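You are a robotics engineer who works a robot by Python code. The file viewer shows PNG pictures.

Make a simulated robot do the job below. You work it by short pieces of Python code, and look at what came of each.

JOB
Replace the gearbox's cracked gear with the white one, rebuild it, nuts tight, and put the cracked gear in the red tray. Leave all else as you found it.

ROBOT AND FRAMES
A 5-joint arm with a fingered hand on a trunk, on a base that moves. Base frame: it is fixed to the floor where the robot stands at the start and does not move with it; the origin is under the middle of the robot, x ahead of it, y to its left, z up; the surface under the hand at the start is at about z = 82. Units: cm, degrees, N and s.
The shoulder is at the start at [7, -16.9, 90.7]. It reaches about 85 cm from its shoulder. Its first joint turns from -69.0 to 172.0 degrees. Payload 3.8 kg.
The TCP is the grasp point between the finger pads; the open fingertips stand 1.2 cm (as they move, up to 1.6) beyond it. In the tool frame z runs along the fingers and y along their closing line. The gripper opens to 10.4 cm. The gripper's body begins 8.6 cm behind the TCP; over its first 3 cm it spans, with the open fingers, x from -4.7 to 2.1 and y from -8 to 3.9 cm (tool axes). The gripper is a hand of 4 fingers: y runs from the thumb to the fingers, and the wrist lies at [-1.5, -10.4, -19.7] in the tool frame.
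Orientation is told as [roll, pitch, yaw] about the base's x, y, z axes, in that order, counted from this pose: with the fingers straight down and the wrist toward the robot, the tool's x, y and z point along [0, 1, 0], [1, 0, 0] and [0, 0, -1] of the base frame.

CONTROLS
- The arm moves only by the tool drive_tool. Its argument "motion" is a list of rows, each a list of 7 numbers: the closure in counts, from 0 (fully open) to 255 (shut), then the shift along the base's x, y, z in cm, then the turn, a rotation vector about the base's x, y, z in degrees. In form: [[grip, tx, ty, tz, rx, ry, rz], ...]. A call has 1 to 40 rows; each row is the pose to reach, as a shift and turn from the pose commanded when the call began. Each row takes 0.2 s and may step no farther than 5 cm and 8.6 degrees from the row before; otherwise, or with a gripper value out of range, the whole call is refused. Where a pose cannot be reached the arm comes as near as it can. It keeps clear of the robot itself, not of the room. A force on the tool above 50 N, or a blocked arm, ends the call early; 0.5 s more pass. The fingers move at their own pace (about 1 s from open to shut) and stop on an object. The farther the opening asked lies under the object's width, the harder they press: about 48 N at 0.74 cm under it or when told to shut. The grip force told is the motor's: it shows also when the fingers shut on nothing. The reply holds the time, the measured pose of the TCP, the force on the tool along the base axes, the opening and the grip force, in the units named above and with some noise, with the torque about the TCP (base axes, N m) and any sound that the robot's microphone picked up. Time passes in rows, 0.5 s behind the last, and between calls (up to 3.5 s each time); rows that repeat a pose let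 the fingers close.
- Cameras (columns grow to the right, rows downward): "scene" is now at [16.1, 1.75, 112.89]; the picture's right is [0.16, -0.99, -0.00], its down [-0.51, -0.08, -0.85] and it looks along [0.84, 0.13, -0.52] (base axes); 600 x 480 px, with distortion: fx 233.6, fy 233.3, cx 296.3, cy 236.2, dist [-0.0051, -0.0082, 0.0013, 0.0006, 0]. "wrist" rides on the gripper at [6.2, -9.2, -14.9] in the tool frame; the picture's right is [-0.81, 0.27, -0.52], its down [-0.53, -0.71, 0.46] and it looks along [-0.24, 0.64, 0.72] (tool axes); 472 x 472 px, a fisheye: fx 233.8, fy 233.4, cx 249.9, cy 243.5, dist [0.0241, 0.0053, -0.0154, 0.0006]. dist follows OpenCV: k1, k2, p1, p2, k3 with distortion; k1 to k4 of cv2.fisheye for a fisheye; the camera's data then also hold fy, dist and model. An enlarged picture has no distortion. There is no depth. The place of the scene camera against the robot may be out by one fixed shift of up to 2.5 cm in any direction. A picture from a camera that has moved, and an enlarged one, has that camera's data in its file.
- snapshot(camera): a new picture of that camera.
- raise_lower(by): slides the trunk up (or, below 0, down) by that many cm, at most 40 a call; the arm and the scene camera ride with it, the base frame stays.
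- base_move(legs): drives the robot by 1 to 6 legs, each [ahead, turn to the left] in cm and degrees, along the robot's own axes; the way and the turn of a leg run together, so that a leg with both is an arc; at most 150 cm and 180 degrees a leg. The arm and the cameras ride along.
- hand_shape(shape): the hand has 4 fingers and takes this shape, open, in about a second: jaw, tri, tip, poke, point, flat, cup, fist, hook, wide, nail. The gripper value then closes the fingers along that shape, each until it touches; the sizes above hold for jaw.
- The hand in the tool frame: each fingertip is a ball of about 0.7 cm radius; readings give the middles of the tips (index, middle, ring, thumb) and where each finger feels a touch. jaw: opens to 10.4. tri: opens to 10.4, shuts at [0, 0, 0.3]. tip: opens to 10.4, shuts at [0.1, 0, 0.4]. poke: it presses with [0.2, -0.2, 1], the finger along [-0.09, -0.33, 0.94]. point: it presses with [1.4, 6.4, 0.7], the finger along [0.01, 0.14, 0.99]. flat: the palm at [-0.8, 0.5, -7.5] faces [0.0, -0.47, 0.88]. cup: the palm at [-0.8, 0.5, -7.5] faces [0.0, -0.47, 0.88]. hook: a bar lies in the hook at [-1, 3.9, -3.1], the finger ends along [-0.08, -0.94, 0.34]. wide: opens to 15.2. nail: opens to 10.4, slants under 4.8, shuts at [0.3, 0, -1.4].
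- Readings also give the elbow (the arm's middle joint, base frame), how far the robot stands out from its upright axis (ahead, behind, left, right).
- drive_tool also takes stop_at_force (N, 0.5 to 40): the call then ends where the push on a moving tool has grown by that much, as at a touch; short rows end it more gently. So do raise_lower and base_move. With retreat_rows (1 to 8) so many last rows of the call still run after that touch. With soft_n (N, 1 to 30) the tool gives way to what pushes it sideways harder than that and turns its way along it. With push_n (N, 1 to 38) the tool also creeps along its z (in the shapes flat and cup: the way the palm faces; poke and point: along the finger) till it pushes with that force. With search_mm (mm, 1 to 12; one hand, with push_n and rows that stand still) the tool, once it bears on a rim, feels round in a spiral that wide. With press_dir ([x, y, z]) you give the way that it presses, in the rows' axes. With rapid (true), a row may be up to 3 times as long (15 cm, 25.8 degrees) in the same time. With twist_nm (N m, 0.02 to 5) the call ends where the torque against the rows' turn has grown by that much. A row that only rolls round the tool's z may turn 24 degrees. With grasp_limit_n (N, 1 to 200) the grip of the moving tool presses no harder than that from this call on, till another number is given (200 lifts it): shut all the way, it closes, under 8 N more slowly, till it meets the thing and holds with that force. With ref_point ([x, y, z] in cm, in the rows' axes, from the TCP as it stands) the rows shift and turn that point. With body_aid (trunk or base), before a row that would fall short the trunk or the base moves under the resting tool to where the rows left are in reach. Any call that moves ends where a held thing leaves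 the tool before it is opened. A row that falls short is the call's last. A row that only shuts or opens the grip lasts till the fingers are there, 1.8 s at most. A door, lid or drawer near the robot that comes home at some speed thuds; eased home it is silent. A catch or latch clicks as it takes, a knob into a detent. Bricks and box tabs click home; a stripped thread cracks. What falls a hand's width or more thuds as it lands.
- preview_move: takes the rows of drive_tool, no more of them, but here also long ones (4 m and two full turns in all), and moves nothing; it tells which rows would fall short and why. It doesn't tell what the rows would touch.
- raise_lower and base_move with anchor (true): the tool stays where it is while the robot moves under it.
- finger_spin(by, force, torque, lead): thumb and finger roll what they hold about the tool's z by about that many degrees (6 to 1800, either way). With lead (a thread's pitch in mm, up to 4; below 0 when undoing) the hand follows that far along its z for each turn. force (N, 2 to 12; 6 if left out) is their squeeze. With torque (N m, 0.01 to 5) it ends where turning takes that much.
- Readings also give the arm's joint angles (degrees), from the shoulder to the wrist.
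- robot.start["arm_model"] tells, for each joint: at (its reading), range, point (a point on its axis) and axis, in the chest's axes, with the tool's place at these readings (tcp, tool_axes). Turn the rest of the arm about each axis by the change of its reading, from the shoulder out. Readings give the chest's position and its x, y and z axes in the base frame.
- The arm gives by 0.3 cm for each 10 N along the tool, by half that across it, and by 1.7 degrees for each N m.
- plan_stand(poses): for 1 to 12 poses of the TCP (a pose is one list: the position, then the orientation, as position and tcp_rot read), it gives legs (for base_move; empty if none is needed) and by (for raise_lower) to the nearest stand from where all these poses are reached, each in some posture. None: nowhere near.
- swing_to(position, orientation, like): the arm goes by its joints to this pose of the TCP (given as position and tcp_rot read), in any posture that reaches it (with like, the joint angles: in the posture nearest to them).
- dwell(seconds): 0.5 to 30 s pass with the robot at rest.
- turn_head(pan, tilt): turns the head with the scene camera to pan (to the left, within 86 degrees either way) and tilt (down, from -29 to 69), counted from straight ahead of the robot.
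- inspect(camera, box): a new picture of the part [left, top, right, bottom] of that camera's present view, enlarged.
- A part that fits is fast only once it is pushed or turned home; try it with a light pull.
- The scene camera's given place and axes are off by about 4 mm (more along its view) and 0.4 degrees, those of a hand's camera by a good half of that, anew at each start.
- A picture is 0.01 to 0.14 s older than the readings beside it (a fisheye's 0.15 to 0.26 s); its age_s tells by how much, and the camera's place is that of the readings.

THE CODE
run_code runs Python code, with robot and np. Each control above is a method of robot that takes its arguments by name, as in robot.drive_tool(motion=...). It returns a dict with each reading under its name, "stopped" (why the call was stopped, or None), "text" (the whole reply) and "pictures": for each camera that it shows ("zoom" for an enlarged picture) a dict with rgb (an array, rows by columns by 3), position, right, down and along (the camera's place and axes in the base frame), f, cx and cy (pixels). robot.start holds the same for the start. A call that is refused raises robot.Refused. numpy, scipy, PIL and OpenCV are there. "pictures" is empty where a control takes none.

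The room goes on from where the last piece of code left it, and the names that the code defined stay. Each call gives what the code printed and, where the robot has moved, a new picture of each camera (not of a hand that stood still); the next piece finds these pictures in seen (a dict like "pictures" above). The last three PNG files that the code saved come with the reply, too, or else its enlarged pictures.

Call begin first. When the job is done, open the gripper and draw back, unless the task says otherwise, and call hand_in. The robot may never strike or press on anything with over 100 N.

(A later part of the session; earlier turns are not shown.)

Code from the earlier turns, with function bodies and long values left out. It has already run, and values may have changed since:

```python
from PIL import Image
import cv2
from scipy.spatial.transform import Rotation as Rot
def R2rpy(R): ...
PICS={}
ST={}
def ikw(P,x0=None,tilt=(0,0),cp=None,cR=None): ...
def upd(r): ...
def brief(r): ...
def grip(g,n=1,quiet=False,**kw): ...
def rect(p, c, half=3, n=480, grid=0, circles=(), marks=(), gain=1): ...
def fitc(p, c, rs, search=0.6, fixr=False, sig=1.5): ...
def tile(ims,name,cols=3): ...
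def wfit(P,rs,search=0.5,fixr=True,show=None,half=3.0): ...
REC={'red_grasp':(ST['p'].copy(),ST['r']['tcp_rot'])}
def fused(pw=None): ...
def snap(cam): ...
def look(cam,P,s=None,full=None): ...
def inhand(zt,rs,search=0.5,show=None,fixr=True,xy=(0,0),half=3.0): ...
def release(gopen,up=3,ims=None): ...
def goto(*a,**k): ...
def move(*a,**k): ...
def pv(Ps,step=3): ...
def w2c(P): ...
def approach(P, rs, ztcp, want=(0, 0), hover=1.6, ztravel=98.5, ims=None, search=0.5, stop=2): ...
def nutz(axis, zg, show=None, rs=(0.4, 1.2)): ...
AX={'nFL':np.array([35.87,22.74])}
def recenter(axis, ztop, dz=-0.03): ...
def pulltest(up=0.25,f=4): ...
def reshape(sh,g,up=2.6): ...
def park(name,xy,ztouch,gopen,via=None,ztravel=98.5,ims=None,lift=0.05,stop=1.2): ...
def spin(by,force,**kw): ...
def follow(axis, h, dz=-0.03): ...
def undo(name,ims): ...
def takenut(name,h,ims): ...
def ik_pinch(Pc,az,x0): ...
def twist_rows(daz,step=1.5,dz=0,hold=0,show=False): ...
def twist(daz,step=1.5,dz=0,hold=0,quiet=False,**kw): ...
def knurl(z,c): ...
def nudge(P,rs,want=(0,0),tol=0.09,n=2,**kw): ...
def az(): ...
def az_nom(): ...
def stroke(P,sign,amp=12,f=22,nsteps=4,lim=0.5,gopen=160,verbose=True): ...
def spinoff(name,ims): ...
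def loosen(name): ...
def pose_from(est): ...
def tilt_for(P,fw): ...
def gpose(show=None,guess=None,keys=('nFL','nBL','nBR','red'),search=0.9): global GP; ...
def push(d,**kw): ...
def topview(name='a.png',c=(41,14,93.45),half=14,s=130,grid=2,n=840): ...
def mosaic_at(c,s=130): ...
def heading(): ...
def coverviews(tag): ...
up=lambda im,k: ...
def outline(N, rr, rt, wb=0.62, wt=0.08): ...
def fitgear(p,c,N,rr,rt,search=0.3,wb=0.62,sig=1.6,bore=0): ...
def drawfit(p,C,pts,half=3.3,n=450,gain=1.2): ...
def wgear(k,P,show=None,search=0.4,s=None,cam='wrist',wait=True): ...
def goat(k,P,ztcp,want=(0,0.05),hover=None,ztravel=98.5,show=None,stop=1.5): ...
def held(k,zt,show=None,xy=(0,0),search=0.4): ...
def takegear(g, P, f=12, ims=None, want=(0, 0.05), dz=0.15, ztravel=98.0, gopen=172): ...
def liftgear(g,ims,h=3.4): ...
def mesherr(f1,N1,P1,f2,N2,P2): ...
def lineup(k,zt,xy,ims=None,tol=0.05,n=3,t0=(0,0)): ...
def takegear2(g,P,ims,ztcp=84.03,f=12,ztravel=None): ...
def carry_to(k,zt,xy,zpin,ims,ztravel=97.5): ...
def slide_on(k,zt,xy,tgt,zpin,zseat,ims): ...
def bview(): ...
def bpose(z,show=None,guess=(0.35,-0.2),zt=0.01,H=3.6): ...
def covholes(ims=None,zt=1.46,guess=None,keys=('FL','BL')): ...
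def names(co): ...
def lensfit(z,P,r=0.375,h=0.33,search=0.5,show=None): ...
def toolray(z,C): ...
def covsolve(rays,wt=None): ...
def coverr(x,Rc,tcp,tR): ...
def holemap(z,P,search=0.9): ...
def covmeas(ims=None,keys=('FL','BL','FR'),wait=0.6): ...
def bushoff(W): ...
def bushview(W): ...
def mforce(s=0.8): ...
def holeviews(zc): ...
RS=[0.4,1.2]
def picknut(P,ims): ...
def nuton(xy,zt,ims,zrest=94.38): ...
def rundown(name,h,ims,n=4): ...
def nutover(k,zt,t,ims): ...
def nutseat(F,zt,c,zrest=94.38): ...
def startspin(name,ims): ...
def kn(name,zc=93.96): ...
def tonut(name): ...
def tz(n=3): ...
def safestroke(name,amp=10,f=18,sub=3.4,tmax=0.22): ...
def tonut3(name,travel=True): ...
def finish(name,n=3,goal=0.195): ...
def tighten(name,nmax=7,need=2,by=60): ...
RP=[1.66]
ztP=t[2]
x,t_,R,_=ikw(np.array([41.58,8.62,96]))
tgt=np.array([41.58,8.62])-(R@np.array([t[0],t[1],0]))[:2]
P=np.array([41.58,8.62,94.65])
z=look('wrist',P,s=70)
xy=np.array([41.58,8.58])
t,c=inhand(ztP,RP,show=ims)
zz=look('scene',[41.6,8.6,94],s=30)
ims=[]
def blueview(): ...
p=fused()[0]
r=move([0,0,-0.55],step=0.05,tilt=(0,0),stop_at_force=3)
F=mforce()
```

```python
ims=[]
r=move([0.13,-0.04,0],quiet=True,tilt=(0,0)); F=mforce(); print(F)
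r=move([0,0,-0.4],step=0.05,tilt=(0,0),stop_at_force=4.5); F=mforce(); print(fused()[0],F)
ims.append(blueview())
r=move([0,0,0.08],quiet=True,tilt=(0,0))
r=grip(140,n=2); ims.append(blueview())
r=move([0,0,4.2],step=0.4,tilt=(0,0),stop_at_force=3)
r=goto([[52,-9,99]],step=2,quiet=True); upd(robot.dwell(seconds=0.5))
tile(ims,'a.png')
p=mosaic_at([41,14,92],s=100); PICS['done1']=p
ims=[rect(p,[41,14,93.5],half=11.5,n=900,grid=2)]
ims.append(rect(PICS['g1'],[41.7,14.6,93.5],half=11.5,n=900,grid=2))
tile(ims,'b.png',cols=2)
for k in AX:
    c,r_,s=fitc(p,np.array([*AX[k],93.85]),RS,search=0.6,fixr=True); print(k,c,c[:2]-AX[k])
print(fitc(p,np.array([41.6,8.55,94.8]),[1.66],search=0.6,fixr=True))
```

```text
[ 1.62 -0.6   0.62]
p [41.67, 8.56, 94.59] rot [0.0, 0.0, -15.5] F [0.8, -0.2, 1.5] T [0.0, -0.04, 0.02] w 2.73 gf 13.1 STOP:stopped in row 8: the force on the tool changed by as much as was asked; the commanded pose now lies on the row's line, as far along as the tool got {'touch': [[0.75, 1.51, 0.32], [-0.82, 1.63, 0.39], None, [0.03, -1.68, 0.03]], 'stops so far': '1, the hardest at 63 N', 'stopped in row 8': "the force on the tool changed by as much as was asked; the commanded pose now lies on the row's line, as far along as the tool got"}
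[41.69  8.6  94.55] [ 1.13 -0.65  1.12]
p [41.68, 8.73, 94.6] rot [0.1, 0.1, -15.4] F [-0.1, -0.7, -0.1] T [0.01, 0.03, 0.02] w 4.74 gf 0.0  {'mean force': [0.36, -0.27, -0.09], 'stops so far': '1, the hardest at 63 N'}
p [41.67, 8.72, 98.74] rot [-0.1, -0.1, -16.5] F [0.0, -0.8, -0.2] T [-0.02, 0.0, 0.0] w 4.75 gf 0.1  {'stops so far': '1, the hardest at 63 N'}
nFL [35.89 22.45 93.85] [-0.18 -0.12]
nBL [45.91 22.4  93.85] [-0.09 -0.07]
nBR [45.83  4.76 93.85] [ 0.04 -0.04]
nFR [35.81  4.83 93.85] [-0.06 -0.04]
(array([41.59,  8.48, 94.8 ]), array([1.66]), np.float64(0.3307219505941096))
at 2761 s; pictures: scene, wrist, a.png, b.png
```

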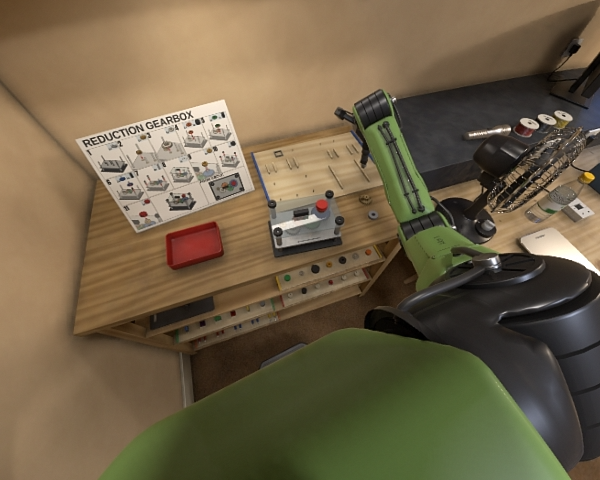

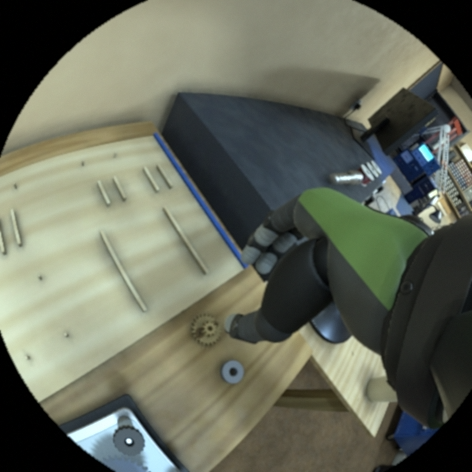

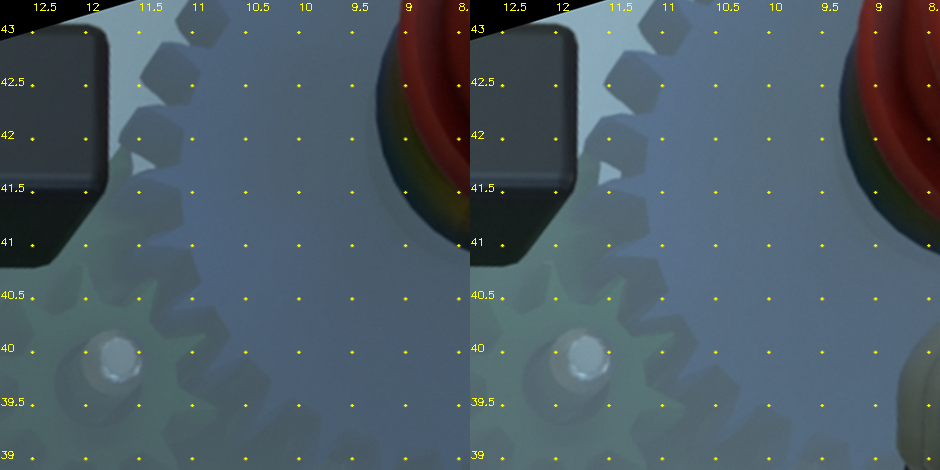

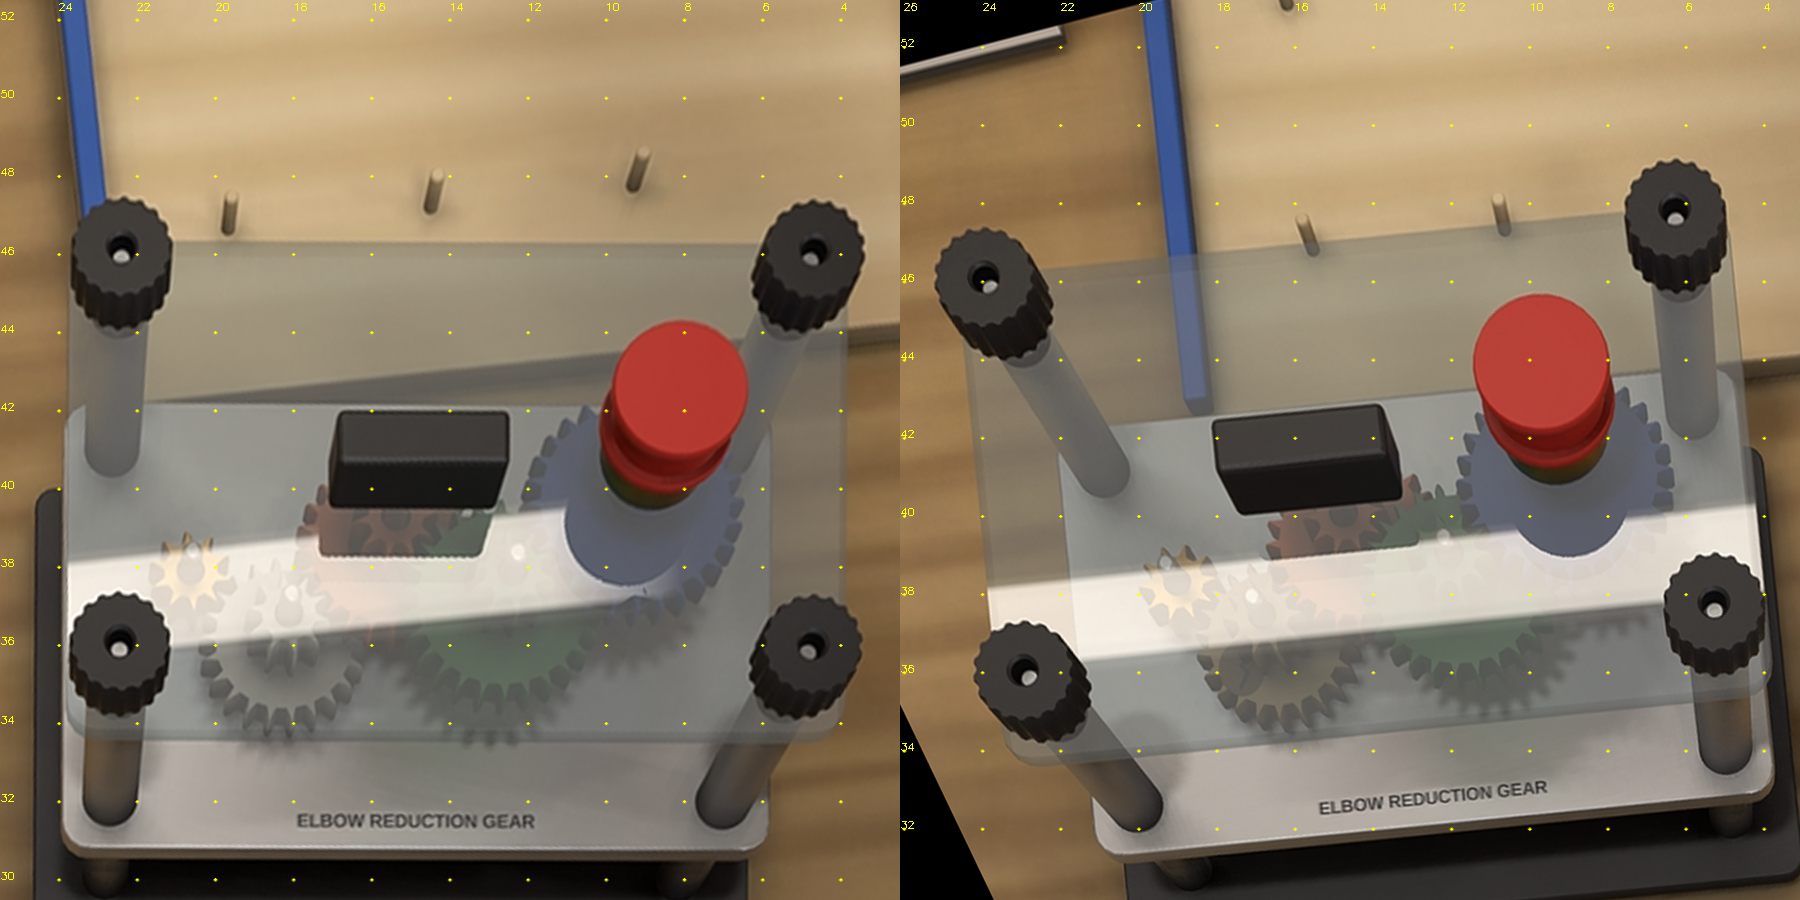

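```python
p=mosaic_at([45.5,50.5,84],s=130); PICS['tray']=p
ims=[rect(p,[45.5,50.5,82.2],half=16,n=800,grid=2),rect(p,[45.5,50.5,85.0],half=16,n=800,grid=2)]
tile(ims,'a.png',cols=2)
ims=[]
C,ph,t,z=wgear('Wp',[49.76,-11.11,84.0],ims,wait=False)
P=np.array([42.67,-11.0,82.95]); z=look('wrist',P); ims.append(rect(z,P,half=3,n=470,grid=1))
tile(ims,'b.png')
print(pv([[49.76,-11.11,97],[49.76,-11.11,84.0]]))
```

```text
wrist Wp [ 49.64 -11.02  84.  ] ph 10.2 sc 0.41 tool [-2.97  0.55 15.13] yaw -55.7
every row is in reach
at 2761 s; pictures: scene, wrist, a.png, b.png
```

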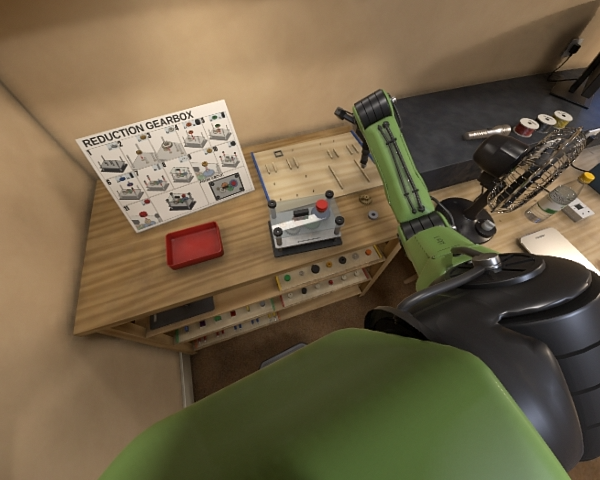

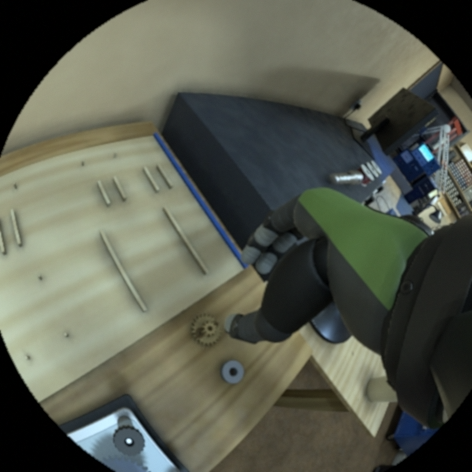

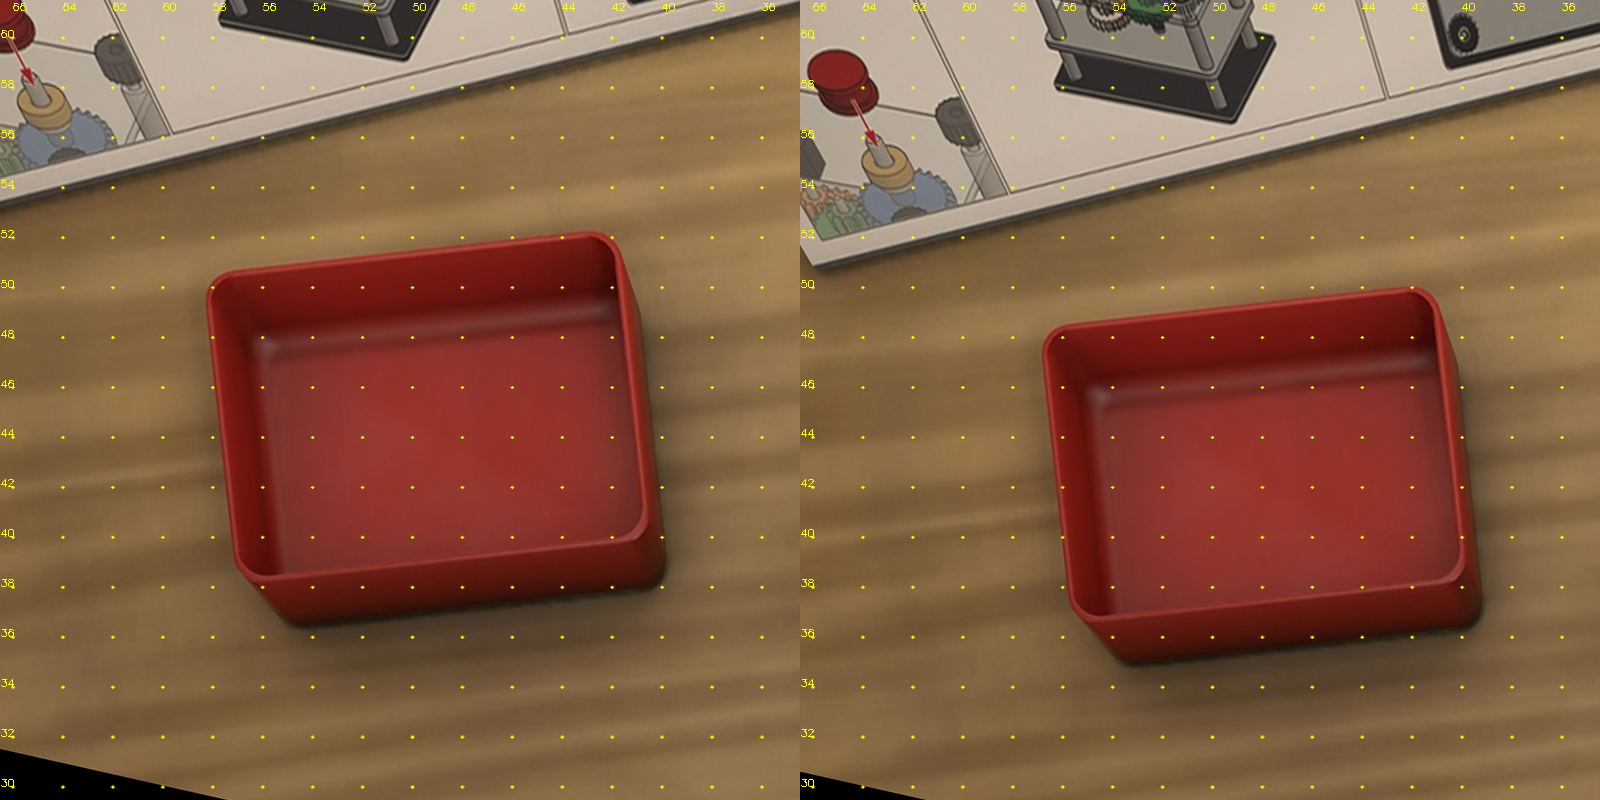

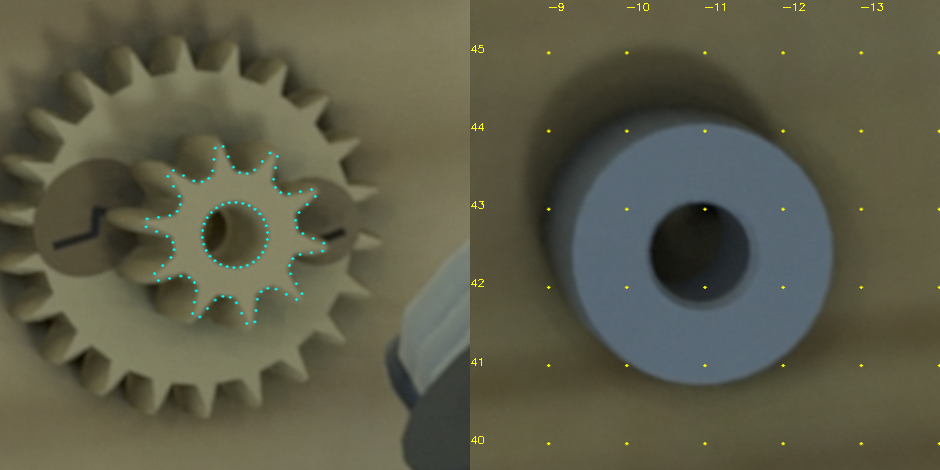

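```python
ims=[]
grip(172,quiet=True)
r=goto([[49.65,-11.03,97]],step=1.5,quiet=True)
P=np.array([49.65,-11.03,84.0])
C,ph,t,z=goat('Wp',P,84.1,ztravel=None,stop=1.2)
for i in range(3):
    p=fused()[0]
    if abs(p[2]-84.05)<0.045: break
    r=move([0,0,84.05-p[2]],step=0.05,stop_at_force=1.2,tilt=(0,0),hold=2,quiet=True)
C,ph0,t,z=wgear('Wp',P); print(z['tcp'])
r=grip(255,n=6,grasp_limit_n=9); print(r['fingertips'])
C,ph,t,z=wgear('Wp',P,ims); ztC=t[2]
r=move([0,0,0.7],step=0.1,stop_at_force=3,tilt=(0,0),hold=2); held('Wp',ztC)
r=move([[0,0,0.8],[0,0,0],[0,0,0.8],[0,0,0.0]],step=0.15,tilt=(0,0),hold=6); C,ph,t,z=held('Wp',ztC,ims)
r=upd(robot.dwell(seconds=3)); brief(r); C,ph,t,z=held('Wp',ztC,ims)
tile(ims,'a.png')
for dh in (22,26,30):
    Rh=Rot.from_euler('z',dh,degrees=True).as_matrix(); b=np.array([*ST['r']['robot x, y, heading'][:2],0]); cp=b+Rh@(ST['cp']-b); cR=Rh@ST['cR']
    Pq=np.array([43.0,48.3,84.3]); x,t_,R,_=ikw(Pq,cp=cp,cR=cR); print(dh,(cR.T@(Pq-cp)).round(1),R2rpy(R),np.round(x),'before turn',(b+Rh.T@(Pq-b)).round(1))
```

```text
wrist Wp [ 49.69 -10.99  84.  ] ph 10.3 sc 0.36 tool [ 0.07 -0.22  2.35] yaw -54.0
p [49.58, -10.91, 84.04] rot [-0.1, 0.0, -50.9] F [0.1, -0.9, -0.3] T [-0.02, -0.03, -0.02] w 3.41 gf 0.1  {'stops so far': '1, the hardest at 63 N'}
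wrist Wp [ 49.67 -11.    84.  ] ph 9.8 sc 0.34 tool [0.02 0.01 0.03] yaw -50.9
wrist Wp [ 49.66 -10.98  84.  ] ph 9.9 sc 0.34 tool [ 0.02 -0.01  0.03] yaw -50.9
[ 49.64 -11.    84.03]
p [49.59, -10.92, 84.05] rot [-0.1, 0.0, -50.9] F [-0.3, 0.3, -0.3] T [0.02, 0.02, -0.02] w 1.58 gf 7.4  {'mean force': [0.13, 0.04, 0.11], 'touch': [[0.53, 1.18, 0.41], [-0.65, 1.11, 0.34], None, [0.04, -1.0, 0.31]], 'stops so far': '1, the hardest at 63 N'}
[[0.88, 1.61, 0.41], [-0.82, 1.46, 0.36], [-2.52, -0.45, -6.53], [-0.07, -1.58, 0.33]]
wrist Wp [ 49.74 -11.12  84.  ] ph 0.0 sc 0.34 tool [0.01 0.12 0.05] yaw -50.9
p [49.62, -11.04, 84.76] rot [-0.3, 0.3, -52.0] F [0.8, 0.2, -1.2] T [-0.01, 0.01, -0.02] w 1.54 gf 7.8  {'mean force': [-0.16, 0.12, -0.41], 'touch': [[0.5, 1.2, 0.37], [-0.74, 1.12, 0.43], None, [-0.16, -0.95, 0.36]], 'stops so far': '1, the hardest at 63 N'}
wrist Wp [ 49.72 -11.07  84.68] ph 1.1 sc 0.32 tool [-0.02  0.08  0.05] yaw -52.0
p [49.64, -11.03, 84.79] rot [0.1, 0.1, -52.0] F [-0.3, 1.0, -0.5] T [-0.01, 0.01, -0.01] w 1.54 gf 7.3  {'mean force': [-0.12, -0.1, -0.19], 'touch': [[0.46, 1.16, 0.37], [-0.67, 1.06, 0.46], None, [-0.11, -0.98, 0.31]], 'stops so far': '1, the hardest at 63 N'}
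wrist Wp [ 49.67 -11.07  84.69] ph 0.4 sc 0.32 tool [-0.02  0.09  0.05] yaw -52.0
p [49.63, -11.04, 84.79] rot [0.1, 0.1, -52.0] F [0.8, -1.1, 0.3] T [0.02, 0.0, -0.02] w 1.54 gf 7.0  {'mean force': [-0.16, 0.06, -0.19], 'touch': [[0.42, 1.18, 0.38], [-0.75, 1.07, 0.45], None, [-0.08, -0.98, 0.35]], 'stops so far': '1, the hardest at 63 N'}
wrist Wp [ 49.67 -11.01  84.69] ph 1.0 sc 0.32 tool [0.02 0.04 0.05] yaw -52.0
22 [ 57.5 -10.6 -45.2] [ 0.   -0.   42.86] [ 17.  -5.  92. -72.  -9.] before turn [47.9 26.6 84.3]
26 [ 56.6 -14.5 -45.2] [ 0.   -0.   40.05] [ 15.  -1.  95. -72.  -2.] before turn [47.9 22.5 84.3]
30 [ 55.4 -18.4 -45.2] [ 0.   -0.   37.17] [ 13.   3.  98. -73.   6.] before turn [47.6 18.5 84.3]
at 2785 s; pictures: scene, wrist, a.png
```

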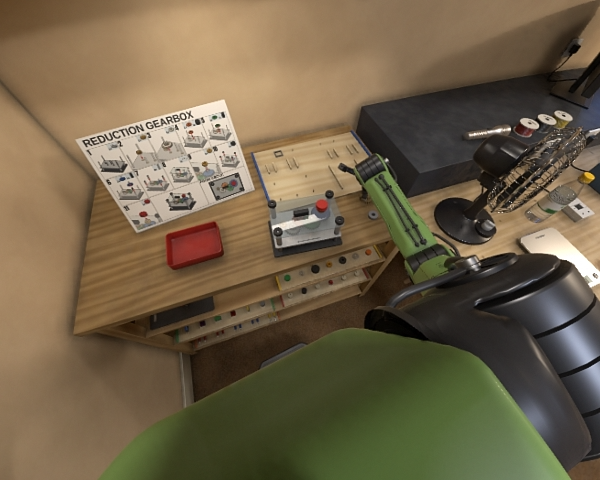

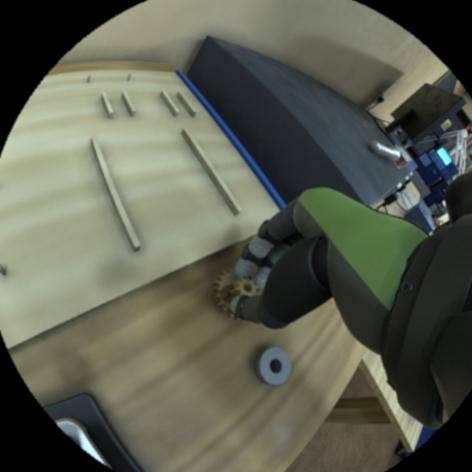

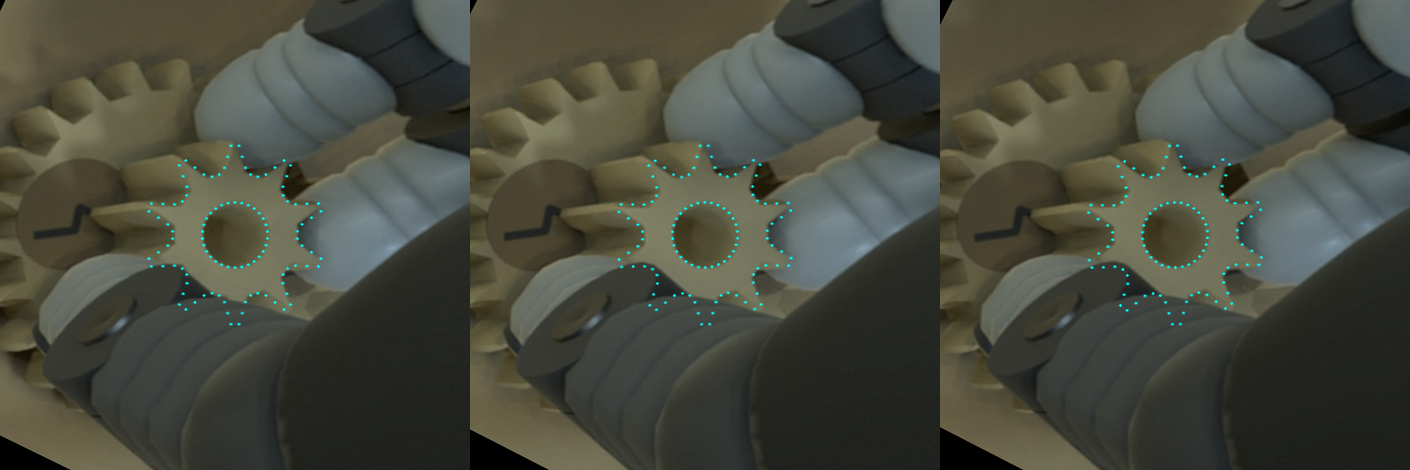

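```python
ims=[]
p=ST['p']
r=goto([[p[0],p[1],88]],step=0.5,quiet=True); held('Wp',ztC)
r=goto([[p[0],p[1],100],[51,5,100],[47.9,21.5,100]],step=1.5); held('Wp',ztC)
assert not r['stopped']
r=upd(robot.base_move(legs=[[0,27]])); brief(r); print(r['robot x, y, heading'])
C,ph,t,z=held('Wp',ztC,ims)
full=snap('wrist'); ims.append(rect(full,[43,48.3,82.3],half=12,n=470,grid=2,marks=[full['tcp'][:2]]))
tile(ims,'a.png')
print(pv([[43,48.3,92],[43,48.3,84.2]]))
```

```text
wrist Wp [ 49.75 -10.93  87.88] ph 34.2 sc 0.35 tool [-0.03  0.09  0.05] yaw -55.5
p [47.82, 21.41, 100.11] rot [0.0, -0.1, 12.1] F [-0.2, -0.3, -0.4] T [0.0, 0.02, 0.04] w 1.65 gf 9.2  {'touch': [[0.42, 1.19, 0.32], [-0.59, 1.09, 0.32], None, [-0.09, -0.96, 0.27]], 'stops so far': '1, the hardest at 63 N'}
wrist Wp [ 47.84  21.35 100.01] ph 30.6 sc 0.39 tool [-0.04  0.06  0.05] yaw 12.0
p [42.82, 48.27, 100.0] rot [0.1, -0.1, 39.0] F [0.8, -0.2, -0.1] T [-0.03, -0.01, 0.0] w 1.66 gf 9.1  {'touch': [[0.54, 1.2, 0.3], [-0.46, 1.05, 0.24], None, [-0.06, -0.92, 0.27]], 'stops so far': '1, the hardest at 63 N'}
[-10.18, 24.17, 39.4]
wrist Wp [42.9  48.26 99.99] ph 18.3 sc 0.37 tool [0.01 0.09 0.05] yaw 38.9
every row is in reach
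at 2797 s; pictures: scene, wrist, a.png
```

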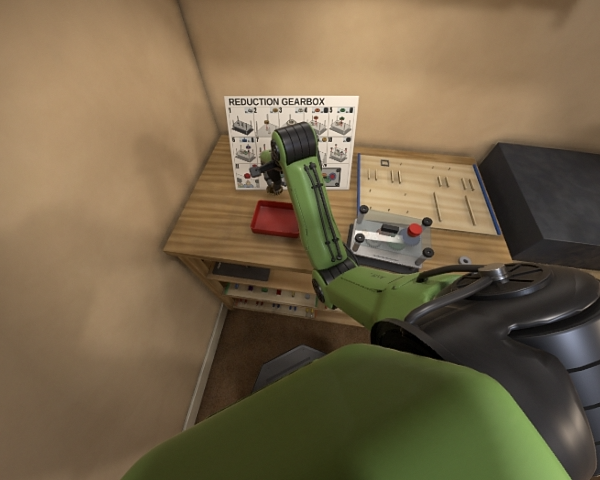

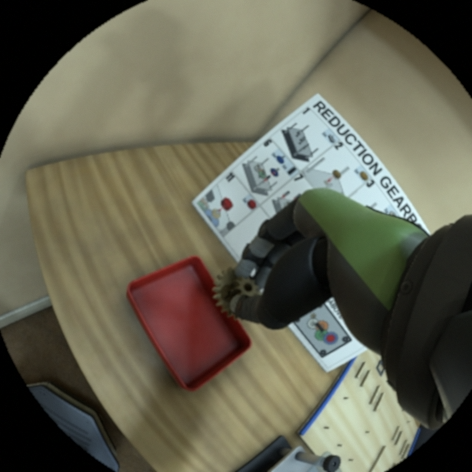

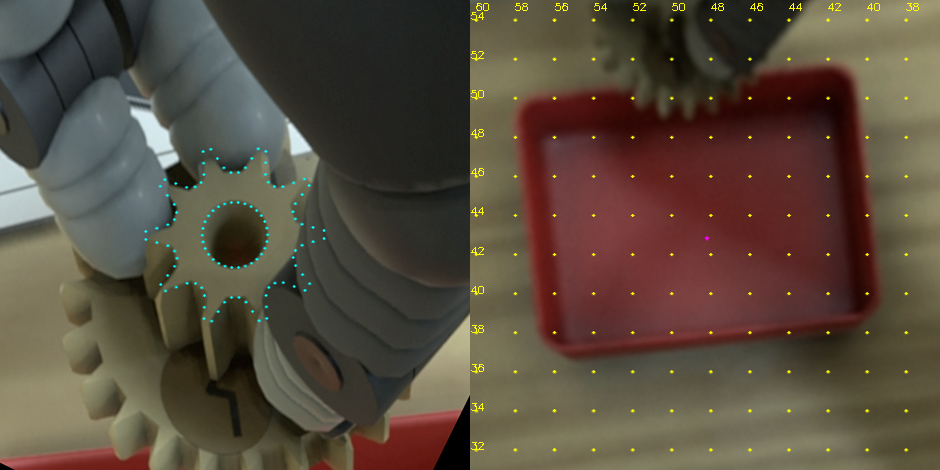

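```python
ims=[]
r=goto([[43.0,48.5,87]],step=1.0,stop_at_force=3)
assert not r['stopped']
r=goto([[43.0,48.5,83.9]],step=0.1,stop_at_force=1.8); F=mforce(); print(fused()[0],F)
if r['stopped'] and ST['p'][2]<84.9:
    move([0,0,0.05],quiet=True,tilt=(0,0))
    REC['crack_put']=release(172,up=3,ims=ims)
    r=goto([[43,48.5,101]],step=1.2)
    upd(robot.dwell(seconds=0.5)); z=look('wrist',[43,48.5,83],s=150); ims.append(z['rgb'])
tile(ims,'a.png',cols=4)
```

```text
p [43.01, 48.3, 87.04] rot [0.2, -0.1, 39.0] F [-0.4, -1.0, -0.6] T [0.01, 0.01, -0.01] w 1.69 gf 9.0  {'touch': [[0.44, 1.29, 0.25], [-0.51, 1.14, 0.31], None, [0.06, -1.02, 0.32]], 'stops so far': '1, the hardest at 63 N'}
p [43.06, 48.58, 84.4] rot [0.0, 0.0, 39.5] F [-0.1, 0.8, 2.2] T [-0.01, 0.03, -0.04] w 1.59 gf 8.8 STOP:stopped in row 30: the force on the tool changed by as much as was asked; the commanded pose now lies on the row's line, as far along as the tool got {'touch': [[0.5, 1.22, 0.38], [-0.6, 1.11, 0.35], None, [-0.05, -1.1, 0.31]], 'stops so far': '1, the hardest at 63 N', 'stopped in row 30': "the force on the tool changed by as much as was asked; the commanded pose now lies on the row's line, as far along as the tool got"}
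[42.95 48.57 84.44] [-0.07  0.39  1.04]
p [42.93, 48.6, 84.39] rot [0.0, 0.0, 39.7] F [-0.9, -0.8, -0.2] T [0.02, 0.02, 0.0] w 3.33 gf 0.0  {'mean force': [-0.11, 0.05, 0.12], 'stops so far': '1, the hardest at 63 N'}
p [43.09, 48.48, 87.51] rot [0.1, 0.0, 39.4] F [0.2, -0.9, 0.5] T [0.04, 0.01, 0.02] w 3.33 gf 0.0  {'stops so far': '1, the hardest at 63 N'}
p [42.95, 48.47, 100.97] rot [0.1, 0.1, 39.5] F [-0.6, 0.3, 0.0] T [0.0, -0.01, 0.01] w 3.33 gf 0.0  {'stops so far': '1, the hardest at 63 N'}
at 2817 s; pictures: scene, wrist, a.png
```

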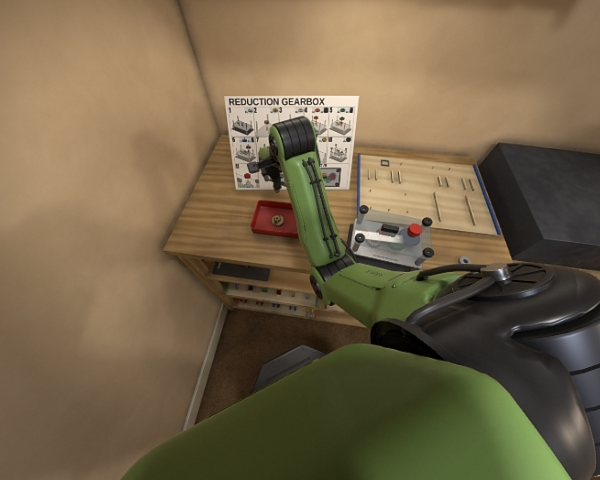

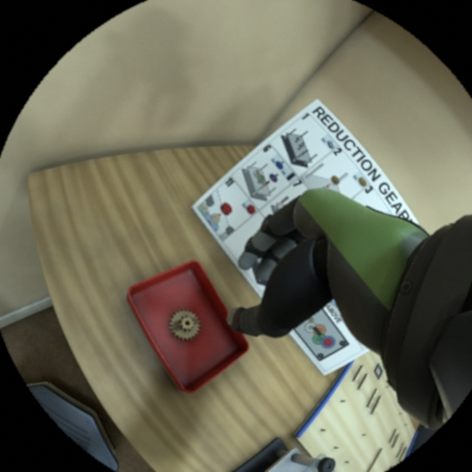

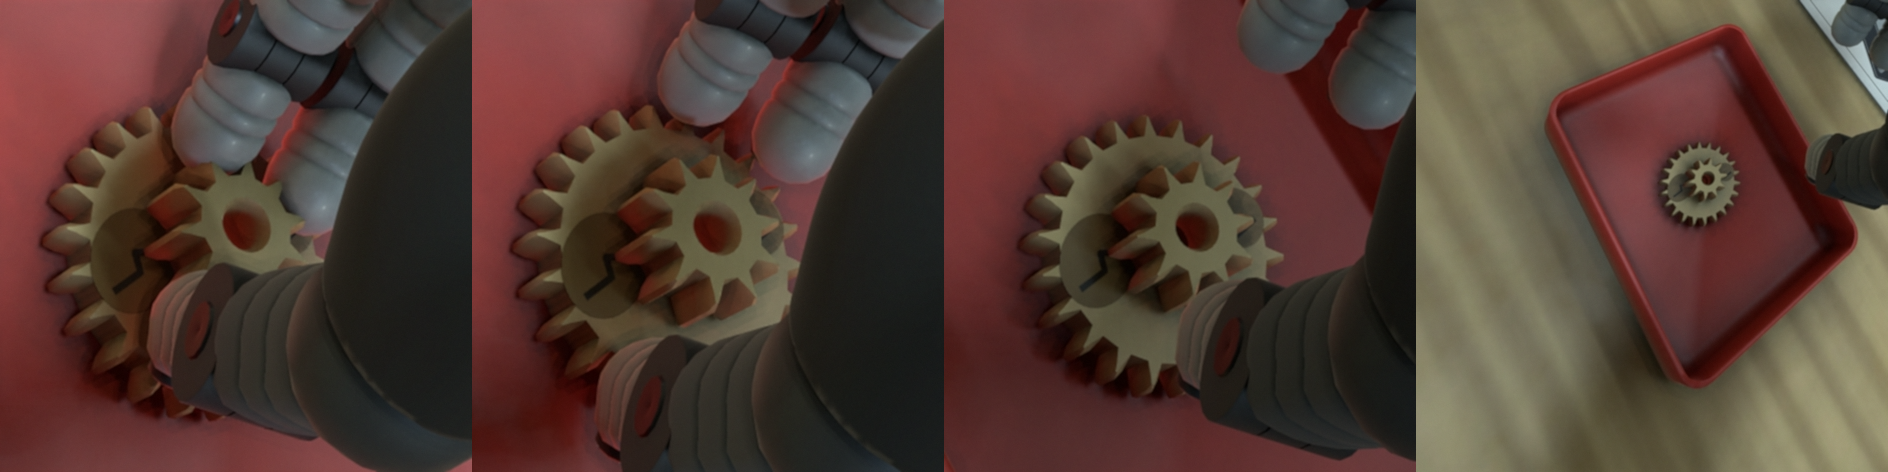

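```python
r=goto([[43,48.5,103]],step=1.5,quiet=True)
r=upd(robot.base_move(legs=[[0,-27]])); brief(r); print(r['robot x, y, heading'])
r=goto([[50,5,103],[50,-10,103]],step=2); grip(0,n=3)
upd(robot.dwell(seconds=1.0))
p=mosaic_at([48,20,83],s=330); PICS['final']=p
ims=[rect(p,[55,22,82.1],half=45,n=930,grid=10)]
p0=PICS['scene1'] if 'scene1' in PICS else PICS['scene0']
ims.append(rect(p0,[55,22,82.1],half=45,n=930,grid=10))
tile(ims,'a.png',cols=2)
p=mosaic_at([41,14,89],s=110); PICS['done2']=p
Image.fromarray(p['rgb']).save('b.png'); print(p['rgb'].shape)
```

```text
p [48.09, 21.56, 102.83] rot [0.1, 0.0, 12.3] F [-0.6, -0.3, -0.3] T [0.02, 0.0, 0.01] w 3.33 gf 0.0  {'stops so far': '1, the hardest at 63 N'}
[-10.53, 24.53, 12.3]
p [50.06, -9.98, 103.17] rot [-0.1, 0.1, -62.0] F [-0.1, -1.0, 0.5] T [-0.01, 0.01, 0.01] w 3.33 gf 0.0  {'stops so far': '1, the hardest at 63 N'}
p [50.02, -9.99, 103.18] rot [-0.2, 0.1, -62.0] F [-0.1, 0.1, 0.3] T [0.0, -0.02, 0.01] w 9.65 gf 0.1  {'mean force': [-0.07, -0.02, -0.03], 'stops so far': '1, the hardest at 63 N'}
(564, 728, 3)
at 2840 s; pictures: scene, wrist, a.png, b.png
```

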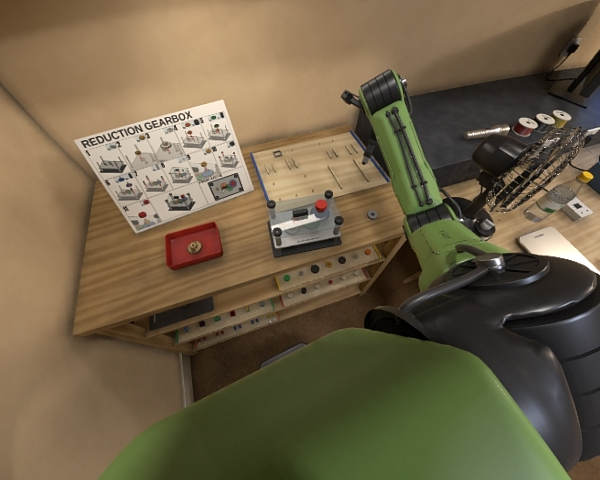

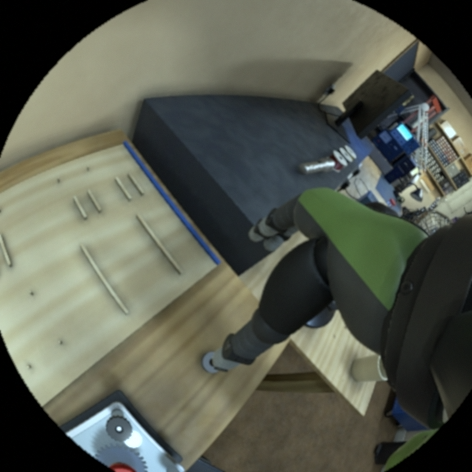

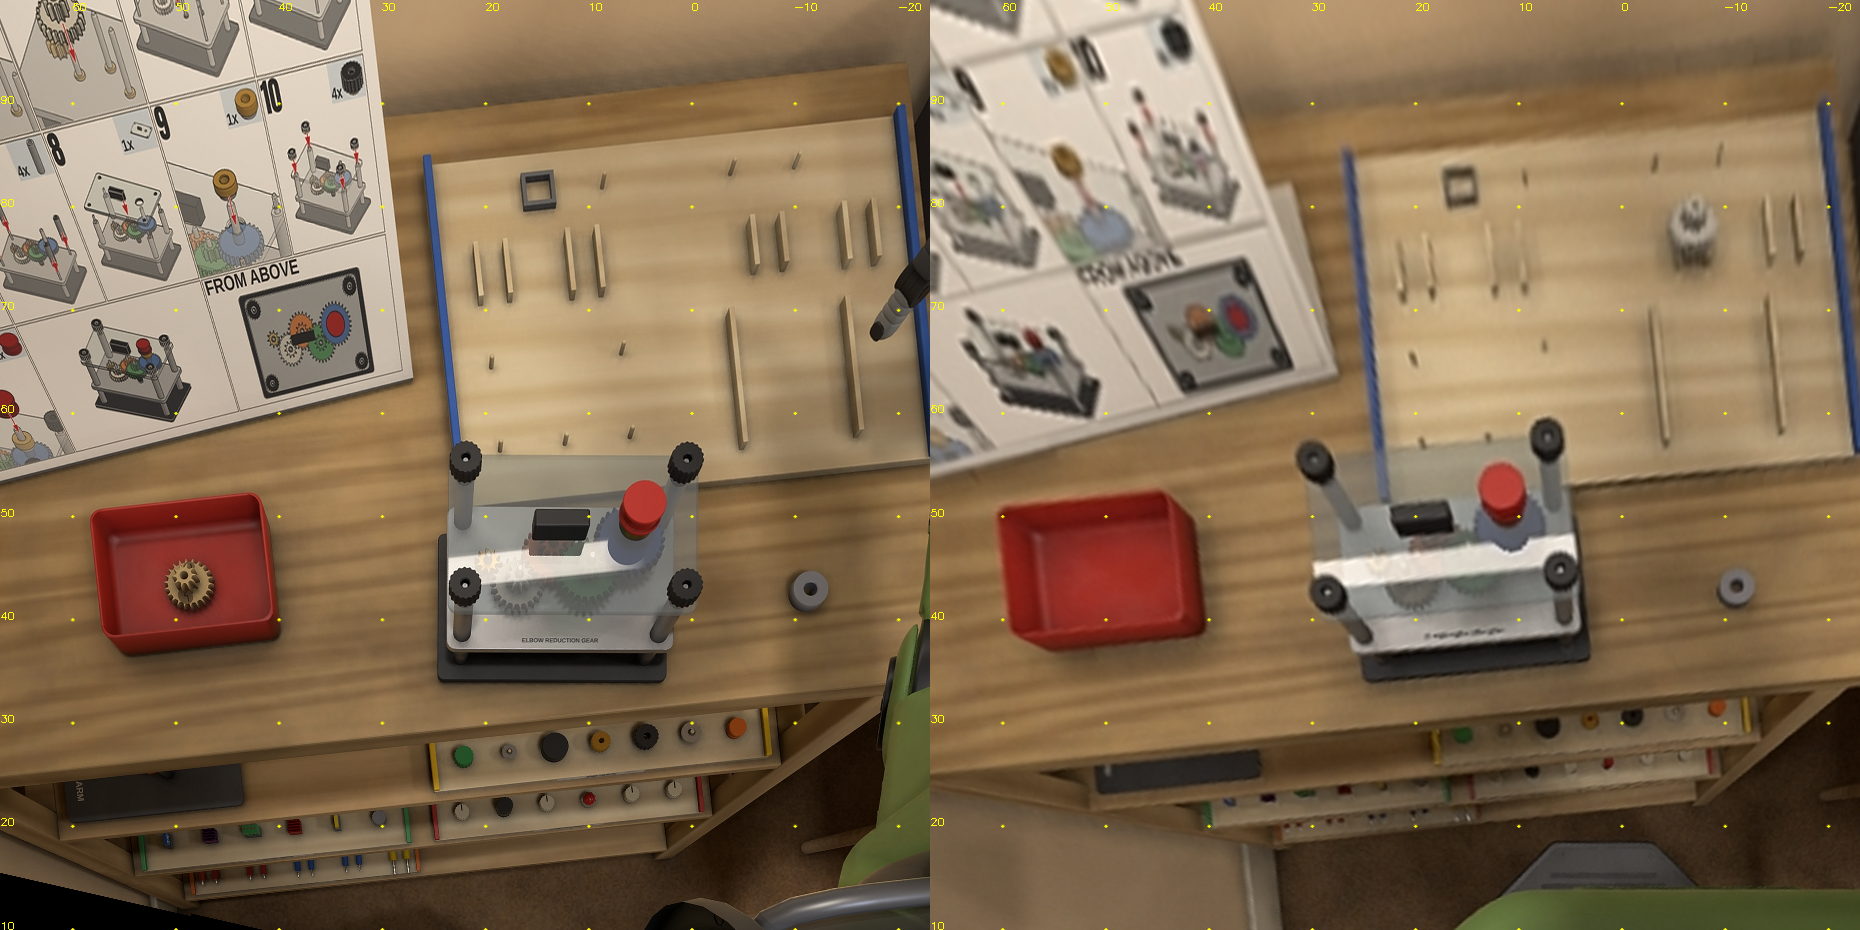

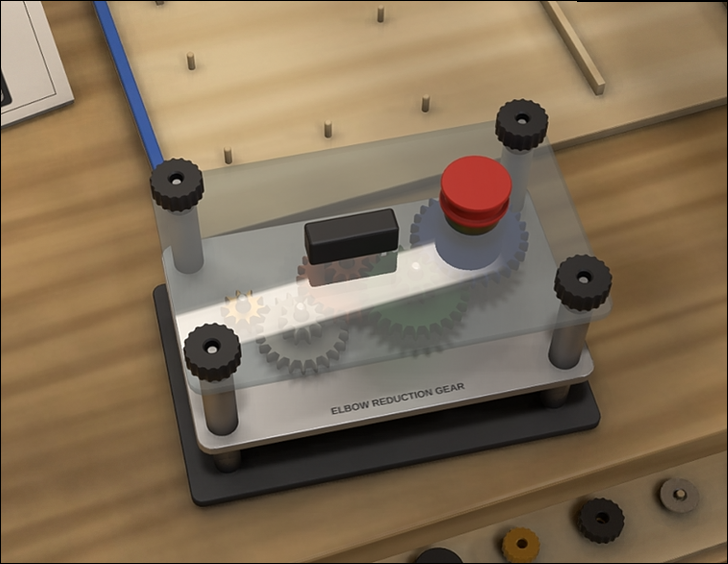

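Request:
hand_in()

```text
Handed in.
```

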